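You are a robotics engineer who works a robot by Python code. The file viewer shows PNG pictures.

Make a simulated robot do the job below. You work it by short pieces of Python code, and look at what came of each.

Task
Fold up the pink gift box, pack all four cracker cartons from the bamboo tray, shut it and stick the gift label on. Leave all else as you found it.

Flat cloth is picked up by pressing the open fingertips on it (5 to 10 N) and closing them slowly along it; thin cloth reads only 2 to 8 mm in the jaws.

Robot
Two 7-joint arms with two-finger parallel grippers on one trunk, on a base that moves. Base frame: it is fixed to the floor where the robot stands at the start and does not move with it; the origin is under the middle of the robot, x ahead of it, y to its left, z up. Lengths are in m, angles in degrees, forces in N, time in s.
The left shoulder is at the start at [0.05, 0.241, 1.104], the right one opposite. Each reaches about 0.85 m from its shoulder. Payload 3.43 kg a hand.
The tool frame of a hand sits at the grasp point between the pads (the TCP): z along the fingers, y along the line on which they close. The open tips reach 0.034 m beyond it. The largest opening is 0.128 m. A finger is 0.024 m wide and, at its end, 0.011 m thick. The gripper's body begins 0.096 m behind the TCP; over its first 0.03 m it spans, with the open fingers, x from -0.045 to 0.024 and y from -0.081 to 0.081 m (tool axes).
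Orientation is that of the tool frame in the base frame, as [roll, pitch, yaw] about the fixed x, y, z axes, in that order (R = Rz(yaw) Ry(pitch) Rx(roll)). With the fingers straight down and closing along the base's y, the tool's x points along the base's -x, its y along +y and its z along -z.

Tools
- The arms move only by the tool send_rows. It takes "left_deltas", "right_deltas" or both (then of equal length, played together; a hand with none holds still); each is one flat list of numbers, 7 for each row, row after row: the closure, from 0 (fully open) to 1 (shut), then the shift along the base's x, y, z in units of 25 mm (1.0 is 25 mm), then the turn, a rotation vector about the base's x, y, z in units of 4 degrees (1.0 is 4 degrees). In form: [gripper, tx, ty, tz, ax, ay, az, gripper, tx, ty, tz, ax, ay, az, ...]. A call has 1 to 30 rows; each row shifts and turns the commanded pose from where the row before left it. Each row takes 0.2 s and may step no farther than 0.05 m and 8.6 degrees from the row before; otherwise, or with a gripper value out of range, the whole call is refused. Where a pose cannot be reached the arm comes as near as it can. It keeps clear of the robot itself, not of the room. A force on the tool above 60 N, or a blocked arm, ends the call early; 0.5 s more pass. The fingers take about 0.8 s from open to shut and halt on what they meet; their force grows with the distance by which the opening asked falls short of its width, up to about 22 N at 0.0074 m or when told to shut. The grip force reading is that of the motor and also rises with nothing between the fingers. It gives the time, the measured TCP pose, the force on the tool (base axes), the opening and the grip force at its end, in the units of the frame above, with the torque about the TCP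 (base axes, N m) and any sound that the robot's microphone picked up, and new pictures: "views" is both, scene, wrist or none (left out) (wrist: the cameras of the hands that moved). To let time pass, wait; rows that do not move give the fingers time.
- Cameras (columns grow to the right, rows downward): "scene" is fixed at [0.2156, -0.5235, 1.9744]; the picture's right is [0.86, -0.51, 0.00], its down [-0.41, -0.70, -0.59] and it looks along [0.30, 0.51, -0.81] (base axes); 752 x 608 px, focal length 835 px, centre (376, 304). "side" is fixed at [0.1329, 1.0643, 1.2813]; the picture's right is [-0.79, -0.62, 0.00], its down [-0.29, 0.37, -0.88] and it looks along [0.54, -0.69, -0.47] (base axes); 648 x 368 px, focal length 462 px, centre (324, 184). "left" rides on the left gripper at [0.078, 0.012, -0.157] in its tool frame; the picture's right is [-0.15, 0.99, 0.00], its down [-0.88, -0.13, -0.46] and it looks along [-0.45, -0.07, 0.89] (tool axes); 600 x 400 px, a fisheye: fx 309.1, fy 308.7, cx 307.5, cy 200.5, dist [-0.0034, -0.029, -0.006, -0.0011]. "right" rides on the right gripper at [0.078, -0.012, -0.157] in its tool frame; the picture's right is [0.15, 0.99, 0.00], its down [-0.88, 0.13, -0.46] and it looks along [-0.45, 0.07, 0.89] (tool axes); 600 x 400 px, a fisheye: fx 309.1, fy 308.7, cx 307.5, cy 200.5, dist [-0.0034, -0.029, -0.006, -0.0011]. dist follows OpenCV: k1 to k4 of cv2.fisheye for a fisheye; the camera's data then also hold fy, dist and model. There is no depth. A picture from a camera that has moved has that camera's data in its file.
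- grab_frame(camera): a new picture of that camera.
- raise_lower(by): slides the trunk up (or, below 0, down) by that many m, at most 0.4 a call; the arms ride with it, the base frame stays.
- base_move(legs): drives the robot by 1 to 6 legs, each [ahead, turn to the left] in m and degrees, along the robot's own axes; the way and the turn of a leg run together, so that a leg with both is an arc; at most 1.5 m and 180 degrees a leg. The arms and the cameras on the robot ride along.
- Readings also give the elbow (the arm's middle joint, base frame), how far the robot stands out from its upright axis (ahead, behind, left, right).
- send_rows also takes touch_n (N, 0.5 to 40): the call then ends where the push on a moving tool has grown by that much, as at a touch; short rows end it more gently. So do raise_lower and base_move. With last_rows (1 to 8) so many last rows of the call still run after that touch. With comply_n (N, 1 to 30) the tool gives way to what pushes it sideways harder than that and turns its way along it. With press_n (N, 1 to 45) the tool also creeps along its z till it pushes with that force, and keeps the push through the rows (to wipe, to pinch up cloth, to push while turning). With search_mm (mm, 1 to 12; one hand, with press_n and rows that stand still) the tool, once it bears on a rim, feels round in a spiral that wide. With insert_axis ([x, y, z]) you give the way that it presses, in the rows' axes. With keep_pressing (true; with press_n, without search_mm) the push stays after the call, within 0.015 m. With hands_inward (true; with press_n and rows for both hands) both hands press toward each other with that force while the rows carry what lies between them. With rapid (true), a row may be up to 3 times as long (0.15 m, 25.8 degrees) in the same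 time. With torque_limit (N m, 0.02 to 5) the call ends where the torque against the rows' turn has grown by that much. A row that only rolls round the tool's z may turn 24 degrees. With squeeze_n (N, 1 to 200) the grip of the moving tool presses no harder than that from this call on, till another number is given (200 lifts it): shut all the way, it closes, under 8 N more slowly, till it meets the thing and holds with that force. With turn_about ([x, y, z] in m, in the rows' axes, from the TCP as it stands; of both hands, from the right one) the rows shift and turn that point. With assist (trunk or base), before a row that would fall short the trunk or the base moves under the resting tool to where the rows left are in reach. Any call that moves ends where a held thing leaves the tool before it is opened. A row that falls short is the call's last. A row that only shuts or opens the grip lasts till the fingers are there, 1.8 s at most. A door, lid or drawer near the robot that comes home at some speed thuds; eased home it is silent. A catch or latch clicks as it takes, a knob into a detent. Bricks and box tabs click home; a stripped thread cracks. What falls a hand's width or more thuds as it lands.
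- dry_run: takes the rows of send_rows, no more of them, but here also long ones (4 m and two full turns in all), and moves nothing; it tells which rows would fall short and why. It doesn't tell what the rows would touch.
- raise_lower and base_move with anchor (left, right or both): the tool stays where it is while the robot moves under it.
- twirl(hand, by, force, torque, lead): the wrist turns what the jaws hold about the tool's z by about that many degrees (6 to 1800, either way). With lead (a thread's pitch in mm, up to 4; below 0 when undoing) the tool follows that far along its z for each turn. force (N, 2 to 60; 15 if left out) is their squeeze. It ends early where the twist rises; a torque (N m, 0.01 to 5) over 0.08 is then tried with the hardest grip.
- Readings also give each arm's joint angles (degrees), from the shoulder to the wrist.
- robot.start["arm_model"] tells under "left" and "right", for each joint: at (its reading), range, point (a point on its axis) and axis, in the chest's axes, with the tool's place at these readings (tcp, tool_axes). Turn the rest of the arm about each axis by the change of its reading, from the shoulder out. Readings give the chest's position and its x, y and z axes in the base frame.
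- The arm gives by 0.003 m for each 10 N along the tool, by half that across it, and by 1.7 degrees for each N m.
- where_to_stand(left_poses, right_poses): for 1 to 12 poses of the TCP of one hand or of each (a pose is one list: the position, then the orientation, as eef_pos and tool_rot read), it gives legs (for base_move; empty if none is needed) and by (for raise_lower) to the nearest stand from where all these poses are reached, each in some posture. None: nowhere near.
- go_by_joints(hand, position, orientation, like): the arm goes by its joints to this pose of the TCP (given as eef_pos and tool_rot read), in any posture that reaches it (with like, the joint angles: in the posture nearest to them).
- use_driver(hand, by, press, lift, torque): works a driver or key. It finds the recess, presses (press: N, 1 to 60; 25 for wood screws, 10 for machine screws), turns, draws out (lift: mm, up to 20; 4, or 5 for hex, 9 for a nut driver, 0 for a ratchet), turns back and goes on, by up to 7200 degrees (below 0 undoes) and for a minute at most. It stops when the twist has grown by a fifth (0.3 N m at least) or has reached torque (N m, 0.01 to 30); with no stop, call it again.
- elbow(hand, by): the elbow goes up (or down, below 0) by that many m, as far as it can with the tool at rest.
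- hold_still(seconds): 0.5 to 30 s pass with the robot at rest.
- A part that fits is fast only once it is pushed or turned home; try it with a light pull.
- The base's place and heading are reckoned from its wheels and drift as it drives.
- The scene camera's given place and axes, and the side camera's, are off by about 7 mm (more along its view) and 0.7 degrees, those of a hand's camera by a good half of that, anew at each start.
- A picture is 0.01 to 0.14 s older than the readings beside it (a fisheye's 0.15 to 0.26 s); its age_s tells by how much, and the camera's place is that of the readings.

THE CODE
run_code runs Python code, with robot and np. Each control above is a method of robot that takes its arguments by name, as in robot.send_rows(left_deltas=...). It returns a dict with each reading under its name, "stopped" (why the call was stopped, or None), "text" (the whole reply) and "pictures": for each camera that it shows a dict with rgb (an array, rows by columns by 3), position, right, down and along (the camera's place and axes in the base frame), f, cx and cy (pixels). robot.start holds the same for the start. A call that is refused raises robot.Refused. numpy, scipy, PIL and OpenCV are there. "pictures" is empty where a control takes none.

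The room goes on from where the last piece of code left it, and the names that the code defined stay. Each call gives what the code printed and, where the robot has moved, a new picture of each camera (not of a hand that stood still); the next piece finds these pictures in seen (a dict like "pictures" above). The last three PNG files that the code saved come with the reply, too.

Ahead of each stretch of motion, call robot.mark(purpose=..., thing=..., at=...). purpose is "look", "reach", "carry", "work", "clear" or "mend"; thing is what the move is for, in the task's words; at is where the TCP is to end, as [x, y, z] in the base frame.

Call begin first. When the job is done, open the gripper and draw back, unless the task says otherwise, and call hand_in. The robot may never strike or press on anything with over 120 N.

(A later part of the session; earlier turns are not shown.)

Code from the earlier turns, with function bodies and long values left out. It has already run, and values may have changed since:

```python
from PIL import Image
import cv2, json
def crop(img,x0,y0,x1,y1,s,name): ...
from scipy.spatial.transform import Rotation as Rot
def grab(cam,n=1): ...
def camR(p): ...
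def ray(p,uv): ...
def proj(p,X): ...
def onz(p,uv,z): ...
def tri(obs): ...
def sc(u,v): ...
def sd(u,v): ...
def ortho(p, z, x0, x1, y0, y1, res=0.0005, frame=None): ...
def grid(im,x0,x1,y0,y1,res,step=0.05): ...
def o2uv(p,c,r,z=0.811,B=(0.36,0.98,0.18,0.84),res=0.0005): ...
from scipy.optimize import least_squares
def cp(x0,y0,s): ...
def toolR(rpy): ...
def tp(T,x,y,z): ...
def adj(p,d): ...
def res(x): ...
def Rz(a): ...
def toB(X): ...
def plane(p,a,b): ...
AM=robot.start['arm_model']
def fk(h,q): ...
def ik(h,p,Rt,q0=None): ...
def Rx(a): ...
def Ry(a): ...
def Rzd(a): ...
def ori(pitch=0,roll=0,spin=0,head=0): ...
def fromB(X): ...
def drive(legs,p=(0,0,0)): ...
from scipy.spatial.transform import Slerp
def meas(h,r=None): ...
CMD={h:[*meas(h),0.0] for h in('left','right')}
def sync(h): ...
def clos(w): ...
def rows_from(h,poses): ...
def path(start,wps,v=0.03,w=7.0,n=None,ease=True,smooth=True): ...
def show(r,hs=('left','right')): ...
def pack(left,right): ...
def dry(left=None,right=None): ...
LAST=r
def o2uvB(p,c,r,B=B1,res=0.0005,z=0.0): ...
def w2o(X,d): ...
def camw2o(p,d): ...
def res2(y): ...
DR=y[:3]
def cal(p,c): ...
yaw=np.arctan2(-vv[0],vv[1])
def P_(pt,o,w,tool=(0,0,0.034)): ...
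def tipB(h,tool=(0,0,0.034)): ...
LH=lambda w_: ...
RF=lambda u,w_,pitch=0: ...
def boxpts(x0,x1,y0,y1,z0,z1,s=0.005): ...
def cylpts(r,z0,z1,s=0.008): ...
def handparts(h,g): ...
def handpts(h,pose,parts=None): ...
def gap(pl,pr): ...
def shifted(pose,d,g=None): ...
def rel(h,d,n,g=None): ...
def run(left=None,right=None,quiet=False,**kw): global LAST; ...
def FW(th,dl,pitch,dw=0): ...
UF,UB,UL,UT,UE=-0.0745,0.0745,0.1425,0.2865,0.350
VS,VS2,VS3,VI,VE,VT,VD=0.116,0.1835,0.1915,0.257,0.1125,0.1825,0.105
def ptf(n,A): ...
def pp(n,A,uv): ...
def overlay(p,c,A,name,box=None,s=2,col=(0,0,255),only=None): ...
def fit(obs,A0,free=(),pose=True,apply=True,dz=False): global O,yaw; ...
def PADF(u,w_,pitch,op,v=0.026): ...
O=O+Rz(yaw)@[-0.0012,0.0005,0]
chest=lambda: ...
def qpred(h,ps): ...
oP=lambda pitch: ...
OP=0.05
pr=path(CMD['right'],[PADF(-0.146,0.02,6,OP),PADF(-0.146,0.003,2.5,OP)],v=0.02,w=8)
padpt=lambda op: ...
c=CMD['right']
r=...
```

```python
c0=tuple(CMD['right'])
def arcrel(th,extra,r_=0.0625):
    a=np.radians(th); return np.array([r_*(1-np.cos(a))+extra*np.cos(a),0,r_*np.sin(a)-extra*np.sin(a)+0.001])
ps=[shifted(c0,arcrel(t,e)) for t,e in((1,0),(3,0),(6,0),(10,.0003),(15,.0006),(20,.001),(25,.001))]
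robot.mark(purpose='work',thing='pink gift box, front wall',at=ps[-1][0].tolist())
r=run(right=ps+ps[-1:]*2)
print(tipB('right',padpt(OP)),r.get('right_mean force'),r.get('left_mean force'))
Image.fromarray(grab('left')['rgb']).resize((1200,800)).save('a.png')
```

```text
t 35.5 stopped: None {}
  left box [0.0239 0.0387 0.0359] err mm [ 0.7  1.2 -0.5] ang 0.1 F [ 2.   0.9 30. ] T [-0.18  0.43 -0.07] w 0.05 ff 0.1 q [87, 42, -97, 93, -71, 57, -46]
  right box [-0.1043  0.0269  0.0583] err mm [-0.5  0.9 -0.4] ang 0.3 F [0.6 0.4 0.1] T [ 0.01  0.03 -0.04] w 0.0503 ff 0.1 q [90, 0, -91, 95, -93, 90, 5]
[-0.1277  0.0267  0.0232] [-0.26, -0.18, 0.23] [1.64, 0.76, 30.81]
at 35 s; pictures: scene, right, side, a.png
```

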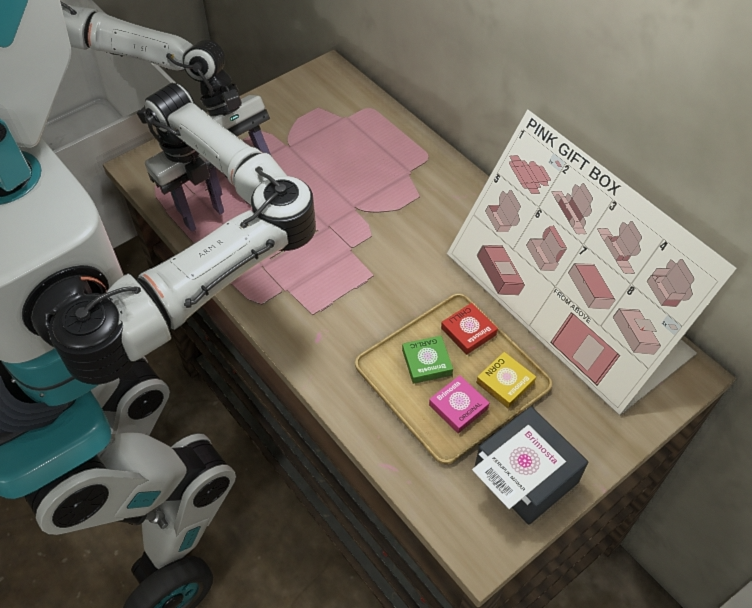

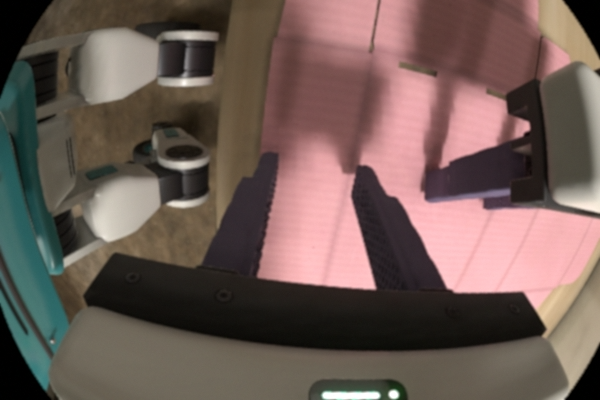

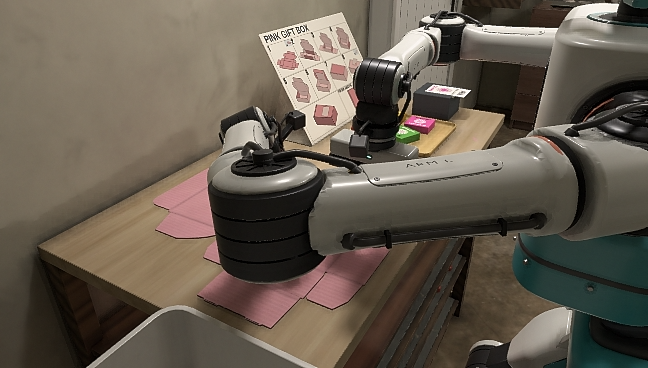

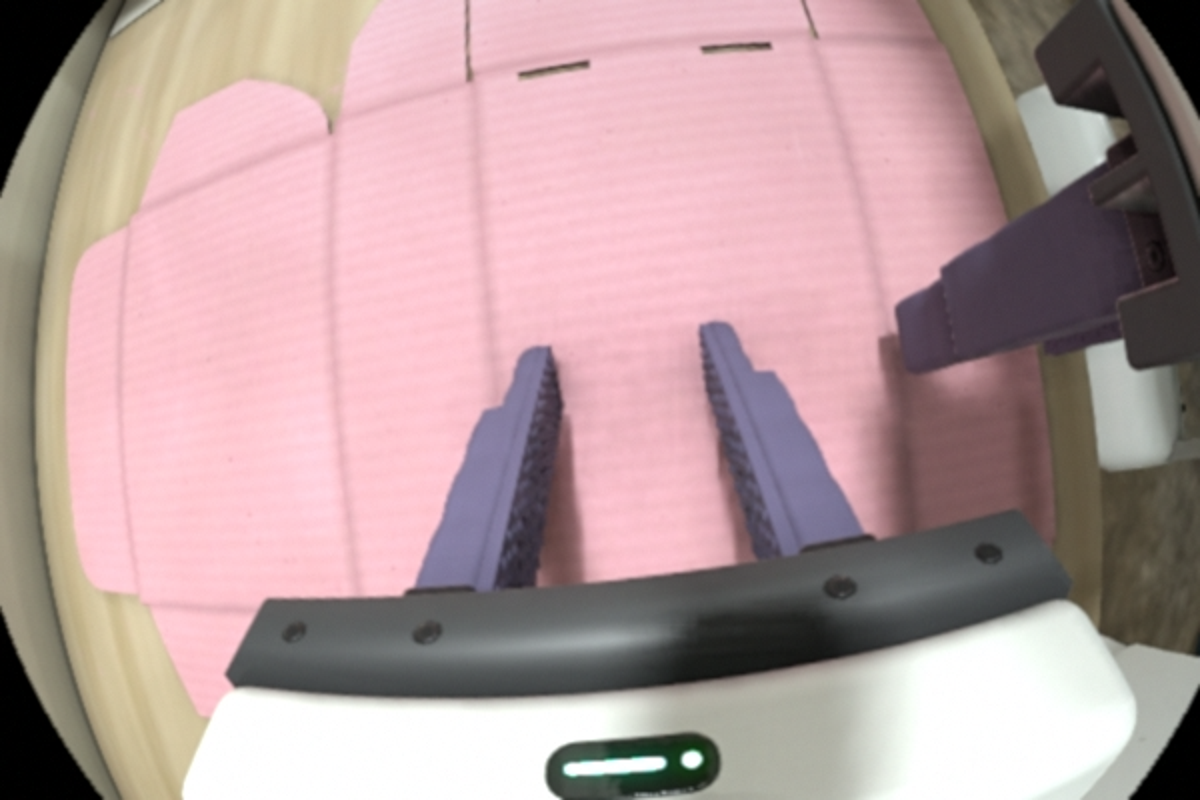

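```python
Sq=grab('scene',3); Dq=grab('side',3); Rq=grab('right',3); Lq=grab('left',3)
def onplane(p,uv,axis,val):
    q0=toB(p['position']); d=ray(p,uv)@Rz(yaw); t=(val-q0[axis])/d[:,axis]; return q0+d*t[:,None]
print('robot',toB([0.1387,0.371,0.8]))
for v in(-0.063,0.0,0.05): print(v,onplane(cal(Dq,'side'),[(521,200),(513,238),(512,262),(545,100),(470,350)],1,v).round(3).tolist())
print(onplane(cal(Rq,'right'),[(63,270),(40,170),(28,75)],2,0.0).round(3).tolist())
crop(Dq['rgb'],460,60,648,368,3,'a.png'); crop(Sq['rgb'],0,140,260,608,2,'b.png')
print(toB(cal(Rq,'right')['position']))
```

```text
robot [-0.4689 -0.0557 -0.0022]
-0.063 [[-0.323, -0.063, 0.115], [-0.325, -0.063, 0.044], [-0.331, -0.063, -0.002], [-0.324, -0.063, 0.275], [-0.295, -0.063, -0.229]]
0.0 [[-0.328, 0.0, 0.148], [-0.329, 0.0, 0.084], [-0.335, 0.0, 0.042], [-0.328, 0.0, 0.294], [-0.302, 0.0, -0.164]]
0.05 [[-0.331, 0.05, 0.175], [-0.332, 0.05, 0.115], [-0.338, 0.05, 0.077], [-0.332, 0.05, 0.308], [-0.308, 0.05, -0.112]]
[[-0.37, -0.132, 0.0], [-0.362, -0.005, -0.0], [-0.374, 0.09, 0.0]]
[-0.1284  0.1035  0.2103]
at 35 s; pictures: a.png, b.png
```

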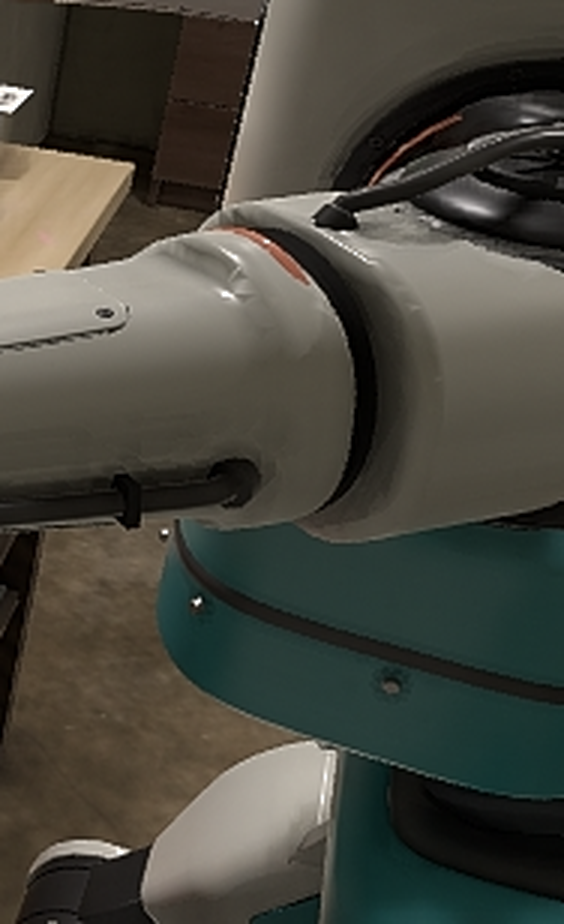

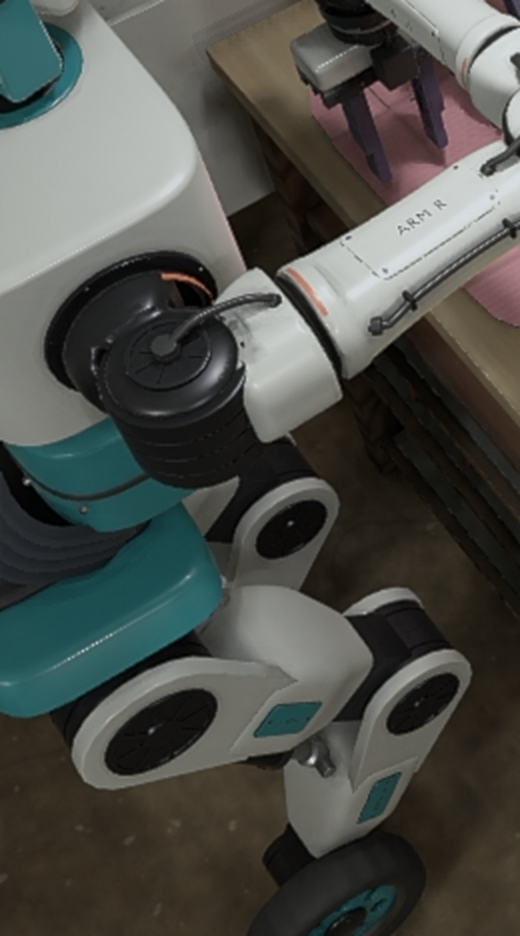

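```python
OT,yawT=O.copy(),yaw     # table frame, fixed from now on
UTAB=-0.175
def PT_(pt,o,w,tool=(0,0,0.034)):
    Rm=Rz(yawT)@o
    return (np.array(pt)@Rz(yawT).T+OT-Rm@np.array(tool,float),Rm,clos(w))
def toT(X): return (np.array(X)-OT)@Rz(yawT)
def fromT(X): return np.array(X)@Rz(yawT).T+OT
oH=lambda pitch,head:ori(pitch,0,-90,head)
DV=-0.05; DU=-0.146
def held(uc,wc,th,head=20,depth=0.032,w=0.0):
    """hand pose when the back crease is at (uc,wc) and the base is raised by th about it"""
    Rb=Ry(th); tip=np.array([uc,DV,wc])+Rb@np.array([UF+depth-UB,0,0])
    return PT_(tip,Rb@oH(90,head),w)
seq=[PT_((-0.30,-0.30,0.10),oH(65,50),0.05),PT_((-0.275,-0.27,0.0),oH(90,50),0.05),PT_((-0.22,-0.17,0),oH(90,32),0.05),held(UB+DU,0,0,w=0.05),held(-0.085,0.003,20),held(-0.12,0.003,45),held(-0.17,0.003,70),held(-0.21,0.0,85),held(-0.207,-0.03,85)]
def back(ps,d): return [(p+Rz(yawT)@[d,0,0],Rm,g) for p,Rm,g in ps]
for bk in (0.21,):
    full=path(CMD['right'],back(seq,bk),v=0.04,w=8)
    c,Ax=chest(); q=np.array(LAST['right_joint angles'])
    for i,(p,Rm,g) in enumerate(full):
        q,e,a=ik('right',Ax@(p-c),Ax@Rm,q); pts=fk('right',q)[2]
        if i%2==0: print(i,q.round().astype(int).tolist(),round(e,1),round(a,1),'elbow',pts[3].round(2),'wrist',pts[5].round(2))
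    r=dry(None,back(seq,bk))
```

```text
0 [90, 4, -91, 100, -95, 88, 5] 0.0 0.0 elbow [ 0.36 -0.24 -0.  ] wrist [ 0.35  0.06 -0.01]
2 [92, 20, -92, 122, -106, 84, 4] 0.0 0.0 elbow [ 0.35 -0.33  0.01] wrist [ 0.3  -0.03 -0.01]
4 [91, 41, -95, 141, -120, 76, -5] 0.0 0.0 elbow [ 0.3  -0.43  0.  ] wrist [ 0.27 -0.13 -0.01]
6 [96, 68, -105, 143, -123, 51, -33] 27.5 3.4 elbow [ 0.18 -0.52  0.01] wrist [ 0.28 -0.24 -0.03]
8 [88, 99, -105, 143, -103, 25, -85] 14.6 2.1 elbow [ 0.02 -0.55 -0.  ] wrist [ 0.24 -0.35 -0.06]
10 [112, 116, -130, 135, -58, 31, -151] 0.0 0.0 elbow [-0.06 -0.53 -0.06] wrist [ 0.22 -0.43 -0.1 ]
12 [140, 146, -146, 124, -63, 57, -164] 47.4 3.2 elbow [-0.1  -0.42 -0.2 ] wrist [ 0.2  -0.46 -0.19]
14 [135, 146, -146, 127, -58, 50, -169] 113.8 9.2 elbow [-0.12 -0.42 -0.19] wrist [ 0.18 -0.45 -0.19]
16 [130, 146, -146, 140, -74, 36, -150] 172.5 12.8 elbow [-0.13 -0.42 -0.17] wrist [ 0.17 -0.4  -0.15]
18 [130, 146, -146, 143, -81, 35, -141] 233.9 16.9 elbow [-0.13 -0.42 -0.18] wrist [ 0.16 -0.38 -0.14]
20 [134, 146, -146, 143, -85, 38, -133] 276.0 20.0 elbow [-0.12 -0.42 -0.19] wrist [ 0.17 -0.38 -0.13]
22 [67, 30, -109, 128, -18, -81, -166] 0.0 0.0 elbow [ 0.3  -0.38 -0.12] wrist [ 0.24 -0.09 -0.18]
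24 [76, 31, -97, 132, 14, -79, -171] 0.0 0.0 elbow [ 0.32 -0.39 -0.07] wrist [ 0.27 -0.09 -0.09]
26 [93, 32, -96, 128, 47, -70, -171] 0.0 0.0 elbow [ 0.32 -0.39  0.01] wrist [ 0.31 -0.09 -0.02]
28 [139, 14, -137, 119, 90, -25, -171] 5.2 1.6 elbow [ 0.26 -0.3   0.22] wrist [ 0.36 -0.09  0.03]
30 [117, 25, -111, 117, 90, -52, -171] 35.2 10.2 elbow [ 0.31 -0.36  0.13] wrist [ 0.36 -0.07  0.04]
32 [115, 24, -114, 116, 90, -49, -171] 38.0 11.2 elbow [ 0.32 -0.35  0.12] wrist [ 0.37 -0.07  0.02]
right hand would fall short: row 1, 2, 3, 4, 5, 6 (row 1: joint 4 at its end (1 is at the shoulder); short by 0.19 m and 42.0 degrees; another posture of the arm reaches the last pose; with assist the robot looks for a place from which the rows are in reach)
at 35 s; pictures: scene, side
```

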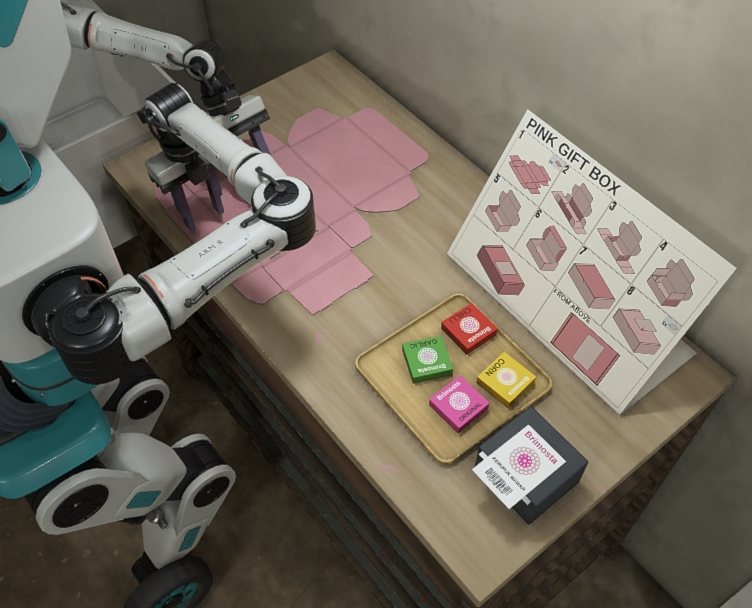

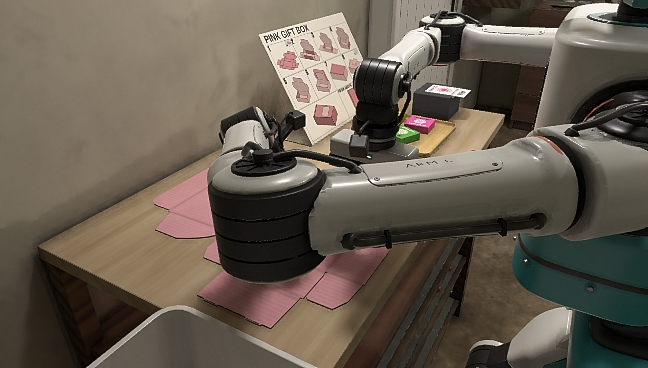

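```python
def ik_sw(h,p,Rt,sw,branch):
    """IK with the elbow swivel sw (0 = straight down, 90 = straight out) in chest axes"""
    m=AM[h]; sg=1 if h=='left' else -1
    S_=np.array(m['point'][1]); W=p-Rt[:,2]*0.236; n=(W-S_)/np.linalg.norm(W-S_)
    dn=np.array([0,0,-1.]); dn-=n*(n@dn); dn/=np.linalg.norm(dn); out=np.cross(n,dn)*sg
    e=np.cos(np.radians(sw))*dn+np.sin(np.radians(sw))*out
    def f(q):
        a,b,pts=fk(h,q); E=pts[3]-S_; E=E-n*(n@E); E/=np.linalg.norm(E)+1e-9
        return np.r_[(a-p)*1000,Rot.from_matrix(b@Rt.T).as_rotvec()*300,(E-e)*30]
    best=None
    for q0 in([60,30,-60,100,-90*branch,60*branch,0],[20,30,-20,100,-150 if branch>0 else 0,40*branch,-90],[90,40,-90,100,-90*branch,80*branch,90]):
        s=least_squares(f,np.array(q0,float),max_nfev=60)
        if best is None or s.cost<best.cost: best=s
        if s.cost<1: break
    q=(best.x+180)%360-180
    if q[5]*branch<0: q[4]+=180; q[5]*=-1; q[6]+=180; q=(q+180)%360-180
    return q,best.cost
c,Ax=chest()
def inchest(ps,bk=0.21,dz=0):
    p,Rm,g=back([ps],bk)[0]; return Ax@(p-c)-[0,0,dz],Ax@Rm
for dz in(0,-0.12):
    for k in(1,3,5,8):
        p,Rm=inchest(seq[k],0.21,dz)
        print('dz',dz,'pose',k,'wrist',(p-Rm[:,2]*.236).round(2))
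        for sw in(30,55,80):
            q,cst=ik_sw('right',p,Rm,sw,1); print('   ',sw,q.round().astype(int).tolist(),round(cst,1),fk('right',q)[2][3].round(2))
```

```text
dz 0 pose 1 wrist [ 0.23 -0.42 -0.3 ]
    30 [-22, 11, 27, 107, -72, 71, -179] 0.0 [-0.05 -0.31 -0.29]
    55 [-30, 29, 14, 107, -52, 53, 170] 0.0 [-0.07 -0.4  -0.24]
    80 [-33, 49, 0, 107, -22, 41, 148] 0.0 [-0.04 -0.47 -0.18]
dz 0 pose 3 wrist [ 0.24 -0.09 -0.3 ]
    30 [8, 25, -62, 109, 109, 44, -1] 0.0 [ 0.1  -0.36 -0.28]
    55 [29, 30, -87, 109, 117, 63, 9] 0.0 [ 0.19 -0.38 -0.24]
    80 [52, 26, -113, 109, 127, 81, 21] 0.0 [ 0.27 -0.36 -0.18]
dz 0 pose 5 wrist [ 0.3  -0.09 -0.04]
    30 [33, 12, -44, 131, -167, 99, -41] 0.0 [ 0.23 -0.29 -0.25]
    55 [51, 25, -61, 131, -155, 91, -19] 0.0 [ 0.28 -0.36 -0.17]
    80 [76, 32, -84, 131, -146, 80, 1] 0.0 [ 0.32 -0.39 -0.07]
dz 0 pose 8 wrist [ 0.44 -0.09  0.04]
    30 [53, 6, -34, 101, -125, 117, -30] 0.0 [ 0.31 -0.26 -0.17]
    55 [66, 19, -54, 101, -107, 100, -21] 0.0 [ 0.33 -0.33 -0.11]
    80 [85, 27, -77, 101, -91, 80, -18] 0.0 [ 0.33 -0.37 -0.02]
dz -0.12 pose 1 wrist [ 0.23 -0.42 -0.18]
    30 [-21, 16, 32, 126, -74, 68, -155] 0.0 [-0.04 -0.33 -0.28]
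    55 [156, 142, 20, -111, 128, 52, -174] 0.0 [-0.07 -0.43 -0.22]
    80 [147, 123, 12, -111, 159, 39, 162] 0.0 [-0.06 -0.5  -0.13]
dz -0.12 pose 3 wrist [ 0.24 -0.09 -0.18]
    30 [13, 24, -58, 128, 134, 53, -29] 0.0 [ 0.13 -0.35 -0.28]
    55 [36, 32, -81, 128, 135, 69, -10] 0.0 [ 0.22 -0.39 -0.22]
    80 [62, 30, -106, 128, 142, 85, 7] 0.0 [ 0.29 -0.38 -0.13]
dz -0.12 pose 5 wrist [ 0.3  -0.09  0.08]
    30 [52, 2, -36, 129, -155, 119, -39] 0.0 [ 0.31 -0.24 -0.18]
    55 [68, 18, -50, 129, -137, 106, -18] 0.0 [ 0.33 -0.32 -0.1 ]
    80 [89, 29, -71, 129, -125, 88, -3] 0.0 [ 0.33 -0.38 -0.  ]
dz -0.12 pose 8 wrist [ 0.44 -0.09  0.16]
    30 [70, 1, -29, 94, -116, 127, -23] 0.0 [ 0.35 -0.24 -0.09]
    55 [82, 15, -49, 94, -96, 109, -17] 0.0 [ 0.35 -0.31 -0.03]
    80 [98, 24, -72, 94, -79, 90, -18] 0.0 [ 0.34 -0.35  0.05]
at 35 s; pictures: none, as the robot has not moved
```

```python
sync('left')
pl=path(CMD['left'],[shifted(CMD['left'],(0,0.012,0.025))],v=0.015,ease=False)
robot.mark(purpose='mend',thing='pink gift box',at=pl[-1][0].tolist())
r=run(left=pl)
robot.mark(purpose='mend',thing='pink gift box, room to grip it from the front',at=shifted(CMD['right'],(-0.21,0,0))[0].tolist())
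r=robot.base_move(legs=[[-0.21,0]]); LAST=r; sync('left'); sync('right'); show(r); print(r['robot x, y, heading'],toT([*r['robot x, y, heading'][:2],0.8]))
L2=grab('left',4); R2=grab('right',4)
overlay(L2,'left',{},'a.png',(0,0,600,330),2); overlay(R2,'right',{},'b.png',(200,0,600,330),3)
```

```text
t 36.2 stopped: None {}
  left box [0.0193 0.0518 0.0421] err mm [ -4.5   1.1 -18.8] ang 1.0 F [-0.4 -0.4  0. ] T [-0.01  0.   -0.01] w 0.0501 ff 0.1 q [88, 44, -97, 95, -71, 59, -46]
  right box [-0.1022  0.0259  0.0594] err mm [ 1.6 -0.1  0.7] ang 0.4 F [-1.  -0.3 -0.7] T [ 0.04 -0.04  0.  ] w 0.0503 ff 0.0 q [90, 0, -91, 95, -93, 90, 5]
t 38.1 stopped: None {}
  left box [-0.19    0.0535  0.0419] err mm [0. 0. 0.] ang 0.0 F [ 0.7 -0.1 -0.3] T [-0.01 -0.01  0.01] w 0.0501 ff 0.0 q [88, 44, -97, 95, -71, 59, -46]
  right box [-0.3122  0.0274  0.0586] err mm [0. 0. 0.] ang 0.0 F [-0.4  0.3  0.3] T [-0.01 -0.02 -0.02] w 0.0503 ff 0.1 q [90, 0, -91, 95, -93, 90, 5]
[-0.0682, 0.3466, 8.1] [-0.6772 -0.0509 -0.0022]
at 38 s; pictures: scene, right, left, side, a.png, b.png
```

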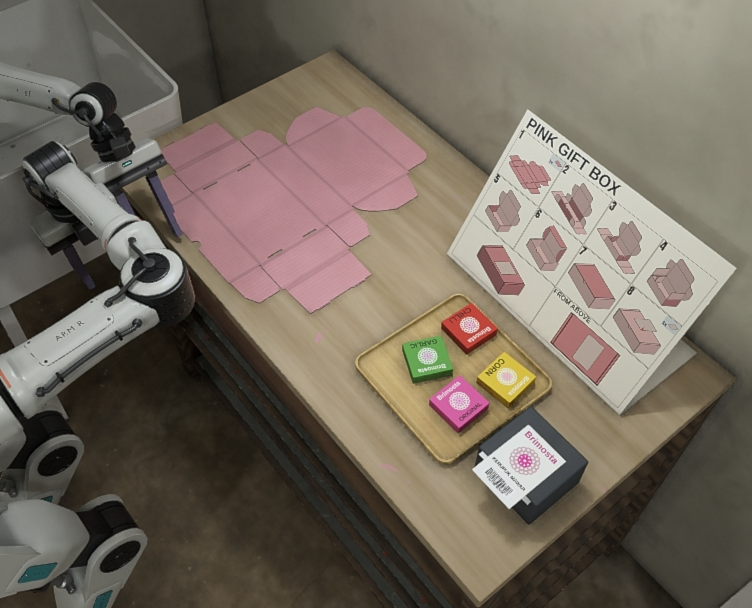

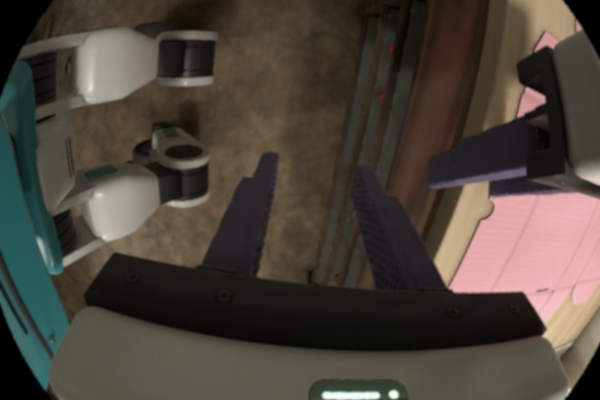

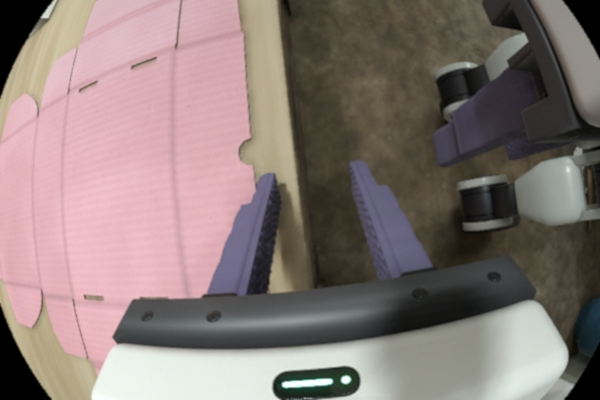

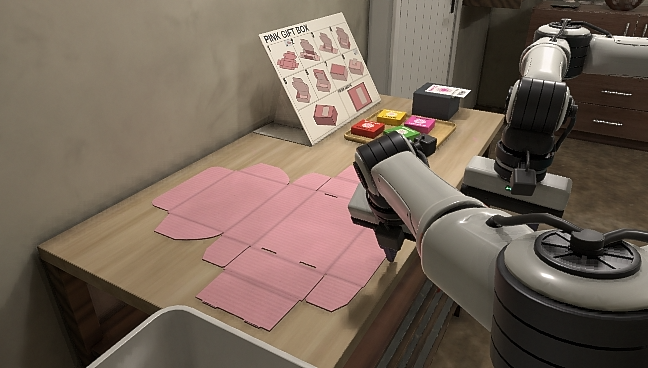

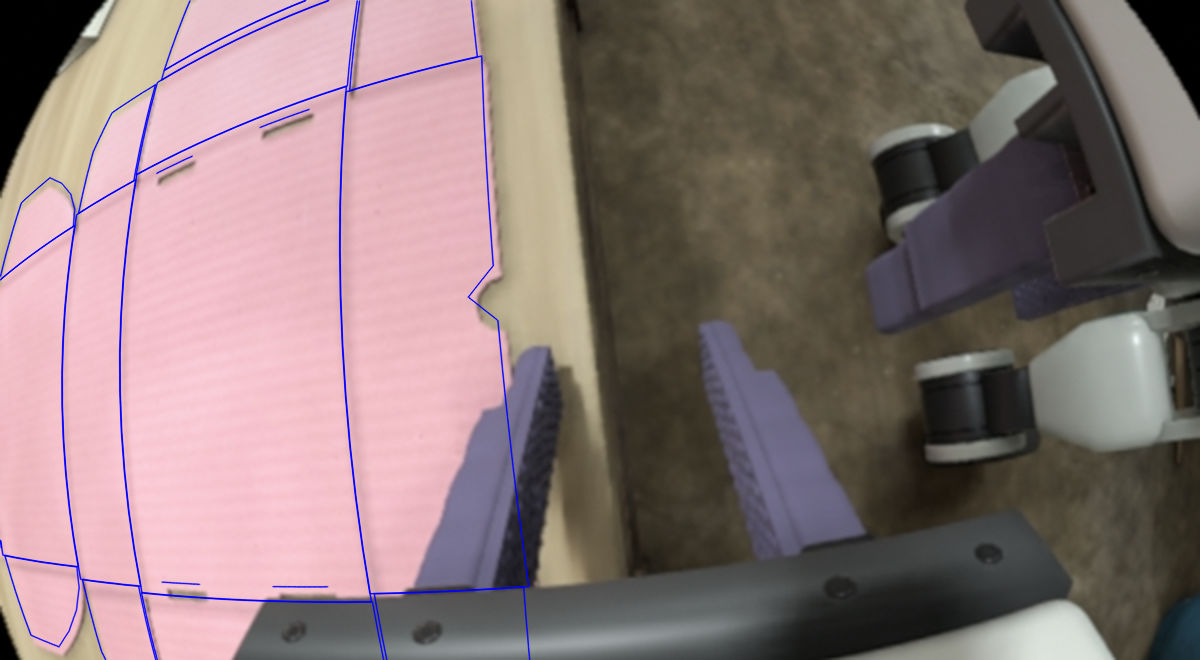

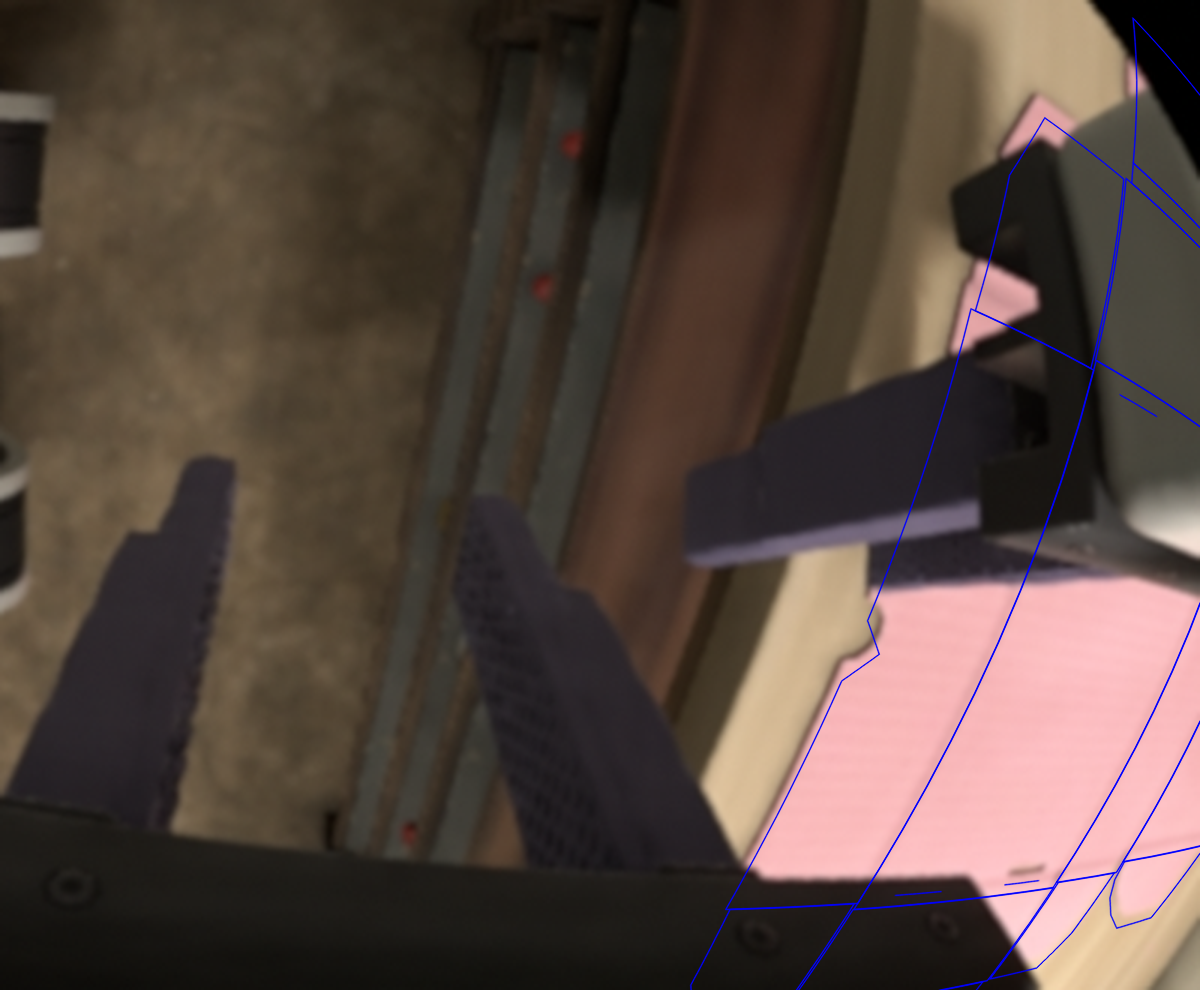

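```python
S2=grab('scene',4); D2=grab('side',4)
def pinkness(im):
    f=im.astype(np.float32); return (f[...,0]+0.6*f[...,2]-1.6*f[...,1])/(f.sum(2)+30)*3
OUT=[('tuck',[(UE,.08),(UE,-.08)]),('F',[(-0.142,VE),(-0.142,0.014)]),('F',[(-0.142,-VE),(-0.142,-0.014)])]
for s,n in((1,'L'),(-1,'R')):
    OUT+=[('I'+n,[(.0705,s*.195),(.068,s*VI)]),('I'+n,[(-.0705,s*.195),(-.068,s*VI)]),('I'+n,[(.02,s*VI),(-.02,s*VI)]),('eF'+n,[(-.08,s*VT),(-.122,s*VT)]),('eB'+n,[(.08,s*VT),(.122,s*VT)]),('d'+n,[(.207,s*.1637),(.256,s*.1637)]),('tuck',[(UT+.004,s*.099),(UE-.018,s*.099)])]
overlay(S2,'scene',{},'a.png',(140,90,440,330),4); overlay(D2,'side',{},'b.png',(140,150,400,340),4)
```

```text
at 38 s; pictures: a.png, b.png
```

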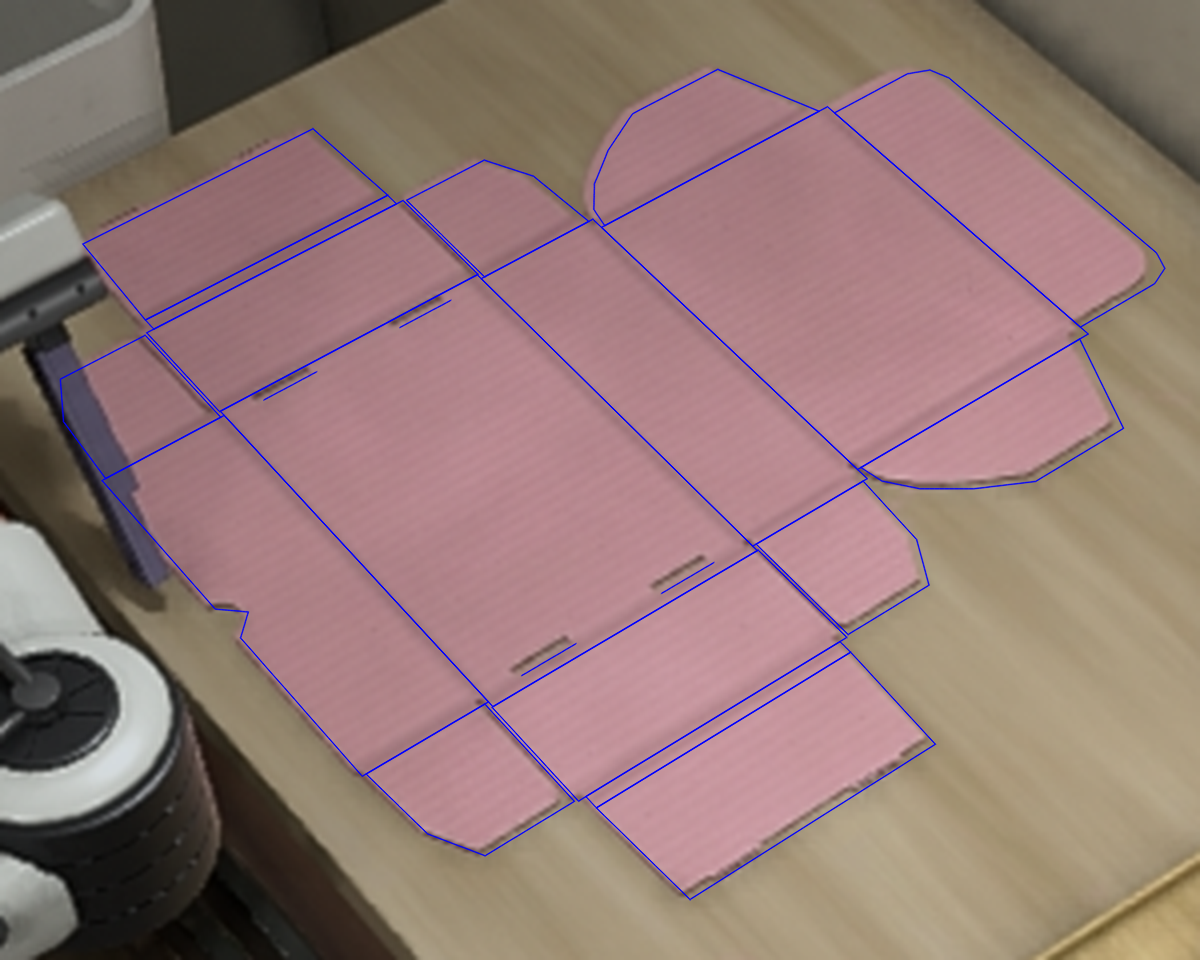

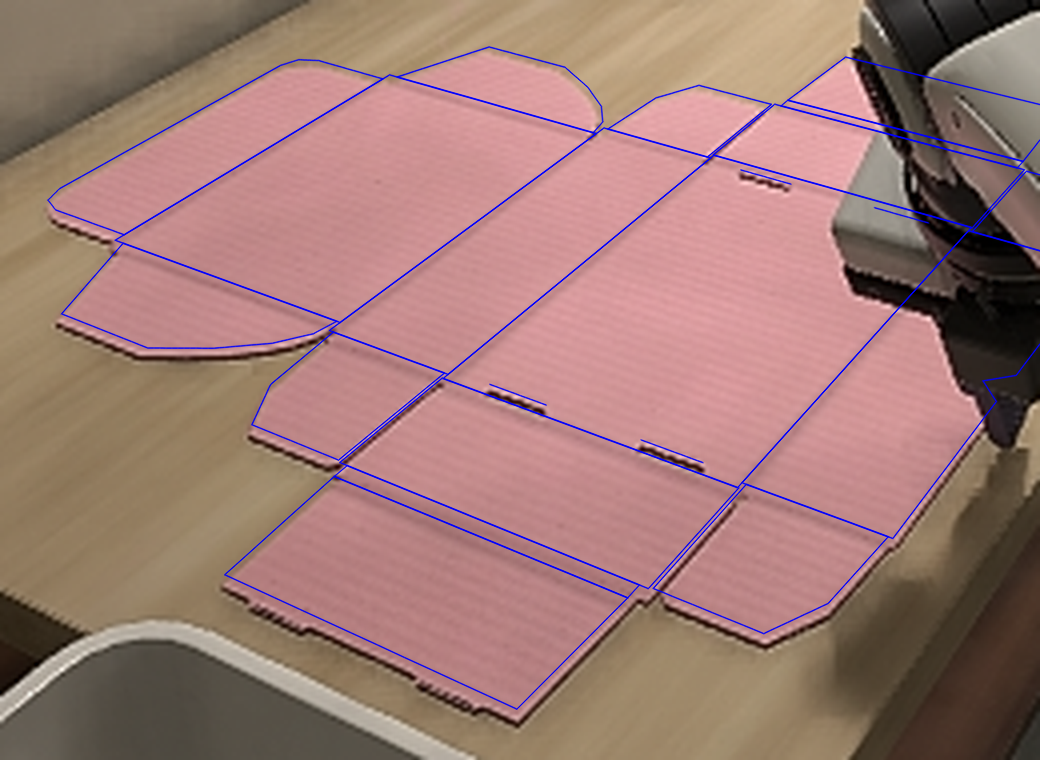

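```python
O=O+Rz(yaw)@[-0.0025,0.005,0]; DR=DR+np.r_[(Rz(yaw)@[-0.0015,0.0005,0])[:2],0]; OT=OT+Rz(yaw)@[-0.0015,0.0005,0]
oH=lambda pitch,head:ori(pitch,0,90,head)
HEAD=22; DEPTH=0.033
DU=UTAB-0.046-UF; DV=-0.045
def held(uc,wc,th,w=0.0,head=HEAD,depth=DEPTH):
    Rb=Ry(th); tip=np.array([uc,DV,wc])+Rb@np.array([UF+depth-UB,0,0])
    return PT_(tip,Rb@oH(90,head),w)
G=held(UB+DU,-0.001,0,0.04)
c,Ax=chest()
def tochest(ps): c,Ax=chest(); return Ax@(ps[0]-c),Ax@ps[1]
def fromchest(h,q,g=0):
    c,Ax=chest(); a,b,pts=fk(h,q); return (c+Ax.T@a,Ax.T@b,g),pts@Ax+c
for sw in(30,45,60):
    qG,cst=ik_sw('right',*tochest(G),sw,-1); print(sw,qG.round(),cst,fk('right',qG)[2][3].round(2))
Gpre=(G[0]-G[1][:,2]*0.02+[0,0,0.02],G[1],G[2])
qG,_=ik_sw('right',*tochest(Gpre),50,-1); q0=np.array(LAST['right_joint angles'])
LD=lambda u,v,w_:PT_((u,v,w_),ori(25),0.10,(0.0115,0,0.034))
for t in np.linspace(0,1,11):
    ps,pts=fromchest('right',q0+(qG-q0)*t,0.6)
    print(round(t,1),'tip',toT(ps[0]+ps[1][:,2]*.034).round(3),'dir',(ps[1][:,2]@Rz(yawT)).round(2),'wrist',toT(pts[5]).round(2),gap([LD(0.01,0.035,0.01)],[ps]))
```

```text
30 [  7.  25. -62. 109. -72. -42.  -0.] 8.00858618743477e-15 [ 0.1  -0.36 -0.28]
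45 [ 20.  29. -76. 109. -67. -53.   6.] 8.008334300036926e-15 [ 0.15 -0.38 -0.26]
60 [ 34.  31. -92. 109. -62. -65.  12.] 8.007995092653411e-15 [ 0.2  -0.38 -0.23]
0.0 tip [-0.309  0.025  0.026] dir [ 0.04 -0.01 -1.  ] wrist [-0.32  0.03  0.3 ] [80]
0.1 tip [-0.352  0.079  0.006] dir [-0.13  0.26 -0.96] wrist [-0.32  0.01  0.26] [92]
0.2 tip [-0.387  0.128  0.011] dir [-0.26  0.51 -0.82] wrist [-0.32 -0.01  0.23] [102]
0.3 tip [-0.405  0.168  0.034] dir [-0.32  0.72 -0.61] wrist [-0.32 -0.03  0.2 ] [113]
0.4 tip [-0.402  0.193  0.065] dir [-0.28  0.88 -0.38] wrist [-0.33 -0.05  0.17] [117]
0.5 tip [-0.378  0.2    0.095] dir [-0.14  0.98 -0.15] wrist [-0.34 -0.06  0.14] [102]
0.6 tip [-0.339  0.187  0.114] dir [0.06 1.   0.02] wrist [-0.36 -0.08  0.11] [98]
0.7 tip [-0.293  0.154  0.116] dir [0.31 0.94 0.13] wrist [-0.38 -0.1   0.08] [131]
0.8 tip [-0.249  0.101  0.099] dir [0.56 0.81 0.16] wrist [-0.4  -0.12  0.06] [93]
0.9 tip [-0.217  0.03   0.065] dir [0.78 0.62 0.11] wrist [-0.43 -0.14  0.04] [72]
1.0 tip [-0.207 -0.052  0.019] dir [ 0.93  0.37 -0.  ] wrist [-0.46 -0.15  0.02] [123]
at 38 s; pictures: none, as the robot has not moved
```

```python
def rpy(Rm): return Rot.from_matrix(Rm).as_euler('xyz',degrees=True).tolist()
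pl=path(CMD['left'],[LD(-0.10,0.05,0.045),LD(-0.01,0.037,0.025),LD(0.008,0.035,0.006)],v=0.035,w=8)
print(len(pl),gap(pl,None)); print(np.round([toT(handpts('left',p))[:,2].min() for p in pl],3))
d=dry(pl)
if d.get('every row is in reach'):
    robot.mark(purpose='reach',thing='pink gift box, base panel',at=pl[-1][0].tolist())
    r=run(left=pl)
    robot.mark(purpose='reach',thing='pink gift box, front edge',at=Gpre[0].tolist())
    r=robot.go_by_joints(hand='right',position=Gpre[0].tolist(),orientation=rpy(Gpre[1]),like=qG.tolist()); LAST=r; sync('right'); show(r); print(r['text'][-400:])
```

```text
18 [31, 28, 21, 14, 7, 1, 1, 1, 1, 1, 0, 1, 1, 1, 12, 44, 69, 78]
[0.007 0.007 0.008 0.01  0.011 0.014 0.017 0.02  0.022 0.025 0.029 0.034 0.04  0.042 0.036 0.028 0.016 0.006]
every row is in reach
at 38 s; pictures: scene, side
```

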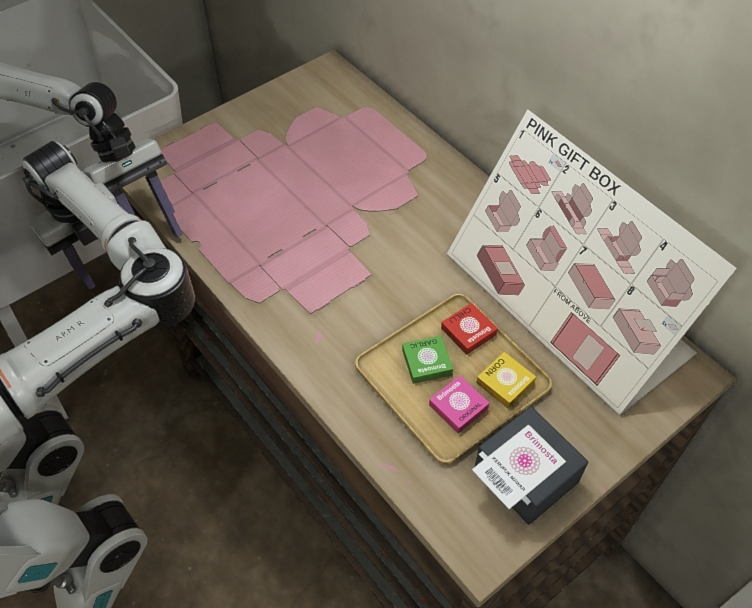

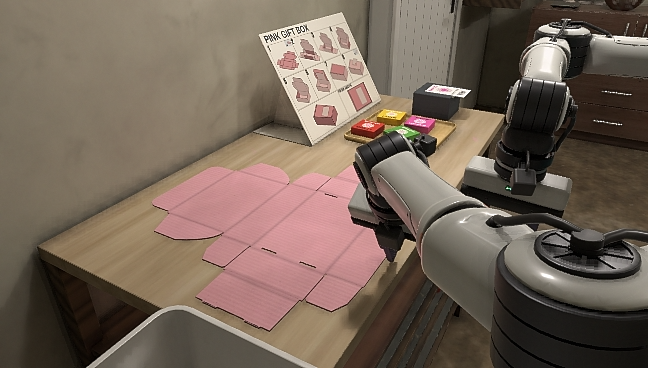

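```python
def ok(left=None,right=None,mingap=12):
    g=gap(left,right); k,P=pack(left,right); t=robot.dry_run(**k)['text']
    good=t.startswith('every row') and min(g)>=mingap
    print('rows',len(g),'min gap',min(g),'|',t[:300]); return good
def blend(a,b,t,pos=None):
    Rm=Slerp([0,1],Rot.from_matrix([a[1],b[1]]))(t).as_matrix()
    return (a[0]+(b[0]-a[0])*t if pos is None else pos,Rm,a[2]+(b[2]-a[2])*t)
end=LD(0.008,0.035,0.006)
w1=blend(CMD['left'],end,0.12,fromT((-0.11,0.055,0.065))); w2=blend(CMD['left'],end,0.5,fromT((-0.04,0.05,0.075))); w3=LD(0.005,0.036,0.025)
pl=path(CMD['left'],[w1,w2,w3,end],v=0.035,w=8)
print(gap(pl,None))
if ok(pl):
    robot.mark(purpose='reach',thing='pink gift box, base panel',at=pl[-1][0].tolist())
    r=run(left=pl)
    robot.mark(purpose='reach',thing='pink gift box, front edge',at=Gpre[0].tolist())
    r=robot.go_by_joints(hand='right',position=Gpre[0].tolist(),orientation=rpy(Gpre[1]),like=qG.tolist()); LAST=r; sync('right'); show(r); print(r['text'][-400:])
```

```text
[31, 44, 69, 86, 97, 97, 98, 99, 94, 88, 82, 78, 76, 75, 76, 78]
rows 16 min gap 31 | every row is in reach
t 41.7 stopped: None {}
  left box [0.0047 0.0314 0.0415] err mm [-0.3  0.9 -0.2] ang 0.4 F [-0.1 -0.5  0.6] T [ 0.01  0.03 -0.01] w 0.1 ff 0.0 q [93, 10, -106, 57, -99, 62, -129]
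  right box [-0.3101  0.0223  0.0582] err mm [-0.3 -0.2 -0.4] ang 0.0 F [-0.3 -0.1  0.2] T [0.01 0.01 0.02] w 0.0503 ff 0.1 q [90, 0, -91, 95, -93, 90, 5]
t 45.6 stopped: None {}
  left box [0.0044 0.0317 0.0413] err mm [-0.7  1.2 -0.4] ang 0.4 F [ 0.  -0.5  0.6] T [-0.04  0.01 -0.02] w 0.1 ff 0.1 q [93, 10, -107, 57, -98, 62, -129]
  right box [-0.2367 -0.0697  0.0188] err mm [0. 0. 0.] ang 0.0 F [0.4 0.2 0.5] T [-0.01  0.02 -0.01] w 0.0503 ff 0.2 q [22, 33, -80, 116, -64, -58, 3]
ip_width: 0.0503
right_finger_force: 0.2
right_joint angles: [21.5, 32.7, -79.6, 116.0, -64.5, -57.6, 2.8]
right_elbow: [0.1412, -0.0215, 0.8483]
trunk travel left (down, up): [-0.275, 0.126]
robot x, y, heading: [-0.0667, 0.3403, 8.4]
stands out: [0.706, 0.28, 0.35, 0.454]
chest position: [-0.0687, 0.3425, 1.1036]
chest axes: [[0.9889, 0.1485, 0.0], [-0.1485, 0.9889, -0.0001], [0.0, 0.0001, 1.0]]
at 46 s; pictures: scene, right, left, side
```

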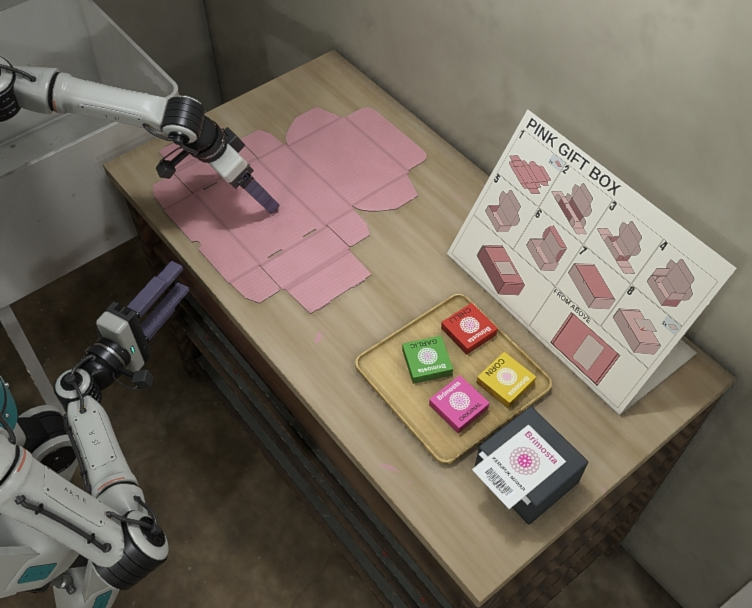

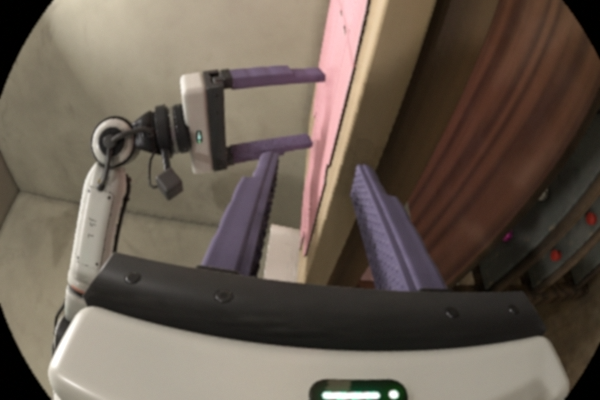

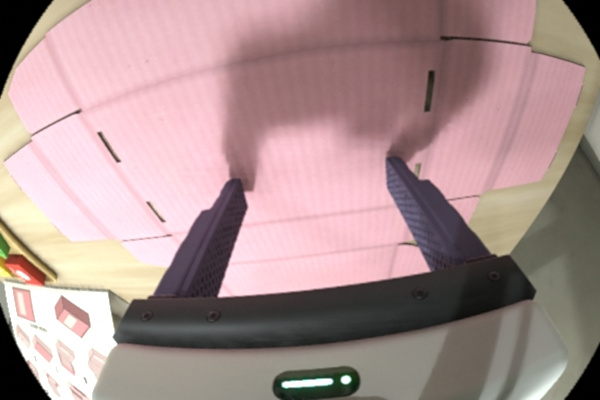

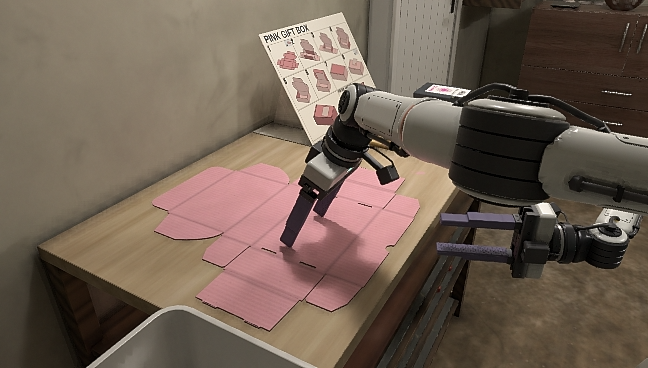

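```python
L3=grab('left',4); R3=grab('right',4); S3=grab('scene',3); D3=grab('side',3)
def drawpts(name,p,c,polys,box,s,col=(255,0,0)):
    im=np.array(Image.open(name)); q=cal(p,c)
    for X in polys:
        X=np.array(X); W=np.vstack([a+(b-a)*np.linspace(0,1,12)[:,None] for a,b in zip(X,X[1:])])
        uv=(proj(q,W)-box[:2]+.5)*s-.5; cv2.polylines(im,[np.int32(uv*8)],False,col,1,cv2.LINE_AA,3)
    Image.fromarray(im).save(name)
def tipboxes(h):
    p,Rm=meas(h); w=LAST[h+'_grip_width']/2; out=[]
    for s in(1,-1):
        out.append([p+Rm@np.array(x) for x in[(.0115,s*w,0),(.0115,s*w,.034),(-.0115,s*w,.034),(-.0115,s*w,0)]])
        out.append([p+Rm@np.array(x) for x in[(.0115,s*(w+.011),0),(.0115,s*(w+.011),.034),(-.0115,s*(w+.011),.034),(-.0115,s*(w+.011),0)]])
    return out
edge=[fromT([(UTAB,-0.4,-0.003),(UTAB,0.28,-0.003)])]
overlay(L3,'left',{},'a.png',(0,0,600,300),2)
bx=(220,0,460,300); overlay(R3,'right',{},'b.png',bx,4,only=['F','eFR','eFL']); drawpts('b.png',R3,'right',edge+tipboxes('right')+tipboxes('left'),bx,4)
bx=(120,150,330,340); overlay(S3,'scene',{},'c.png',bx,5); drawpts('c.png',S3,'scene',edge+tipboxes('right')+tipboxes('left'),bx,5)
```

```text
at 46 s; pictures: a.png, b.png, c.png
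```

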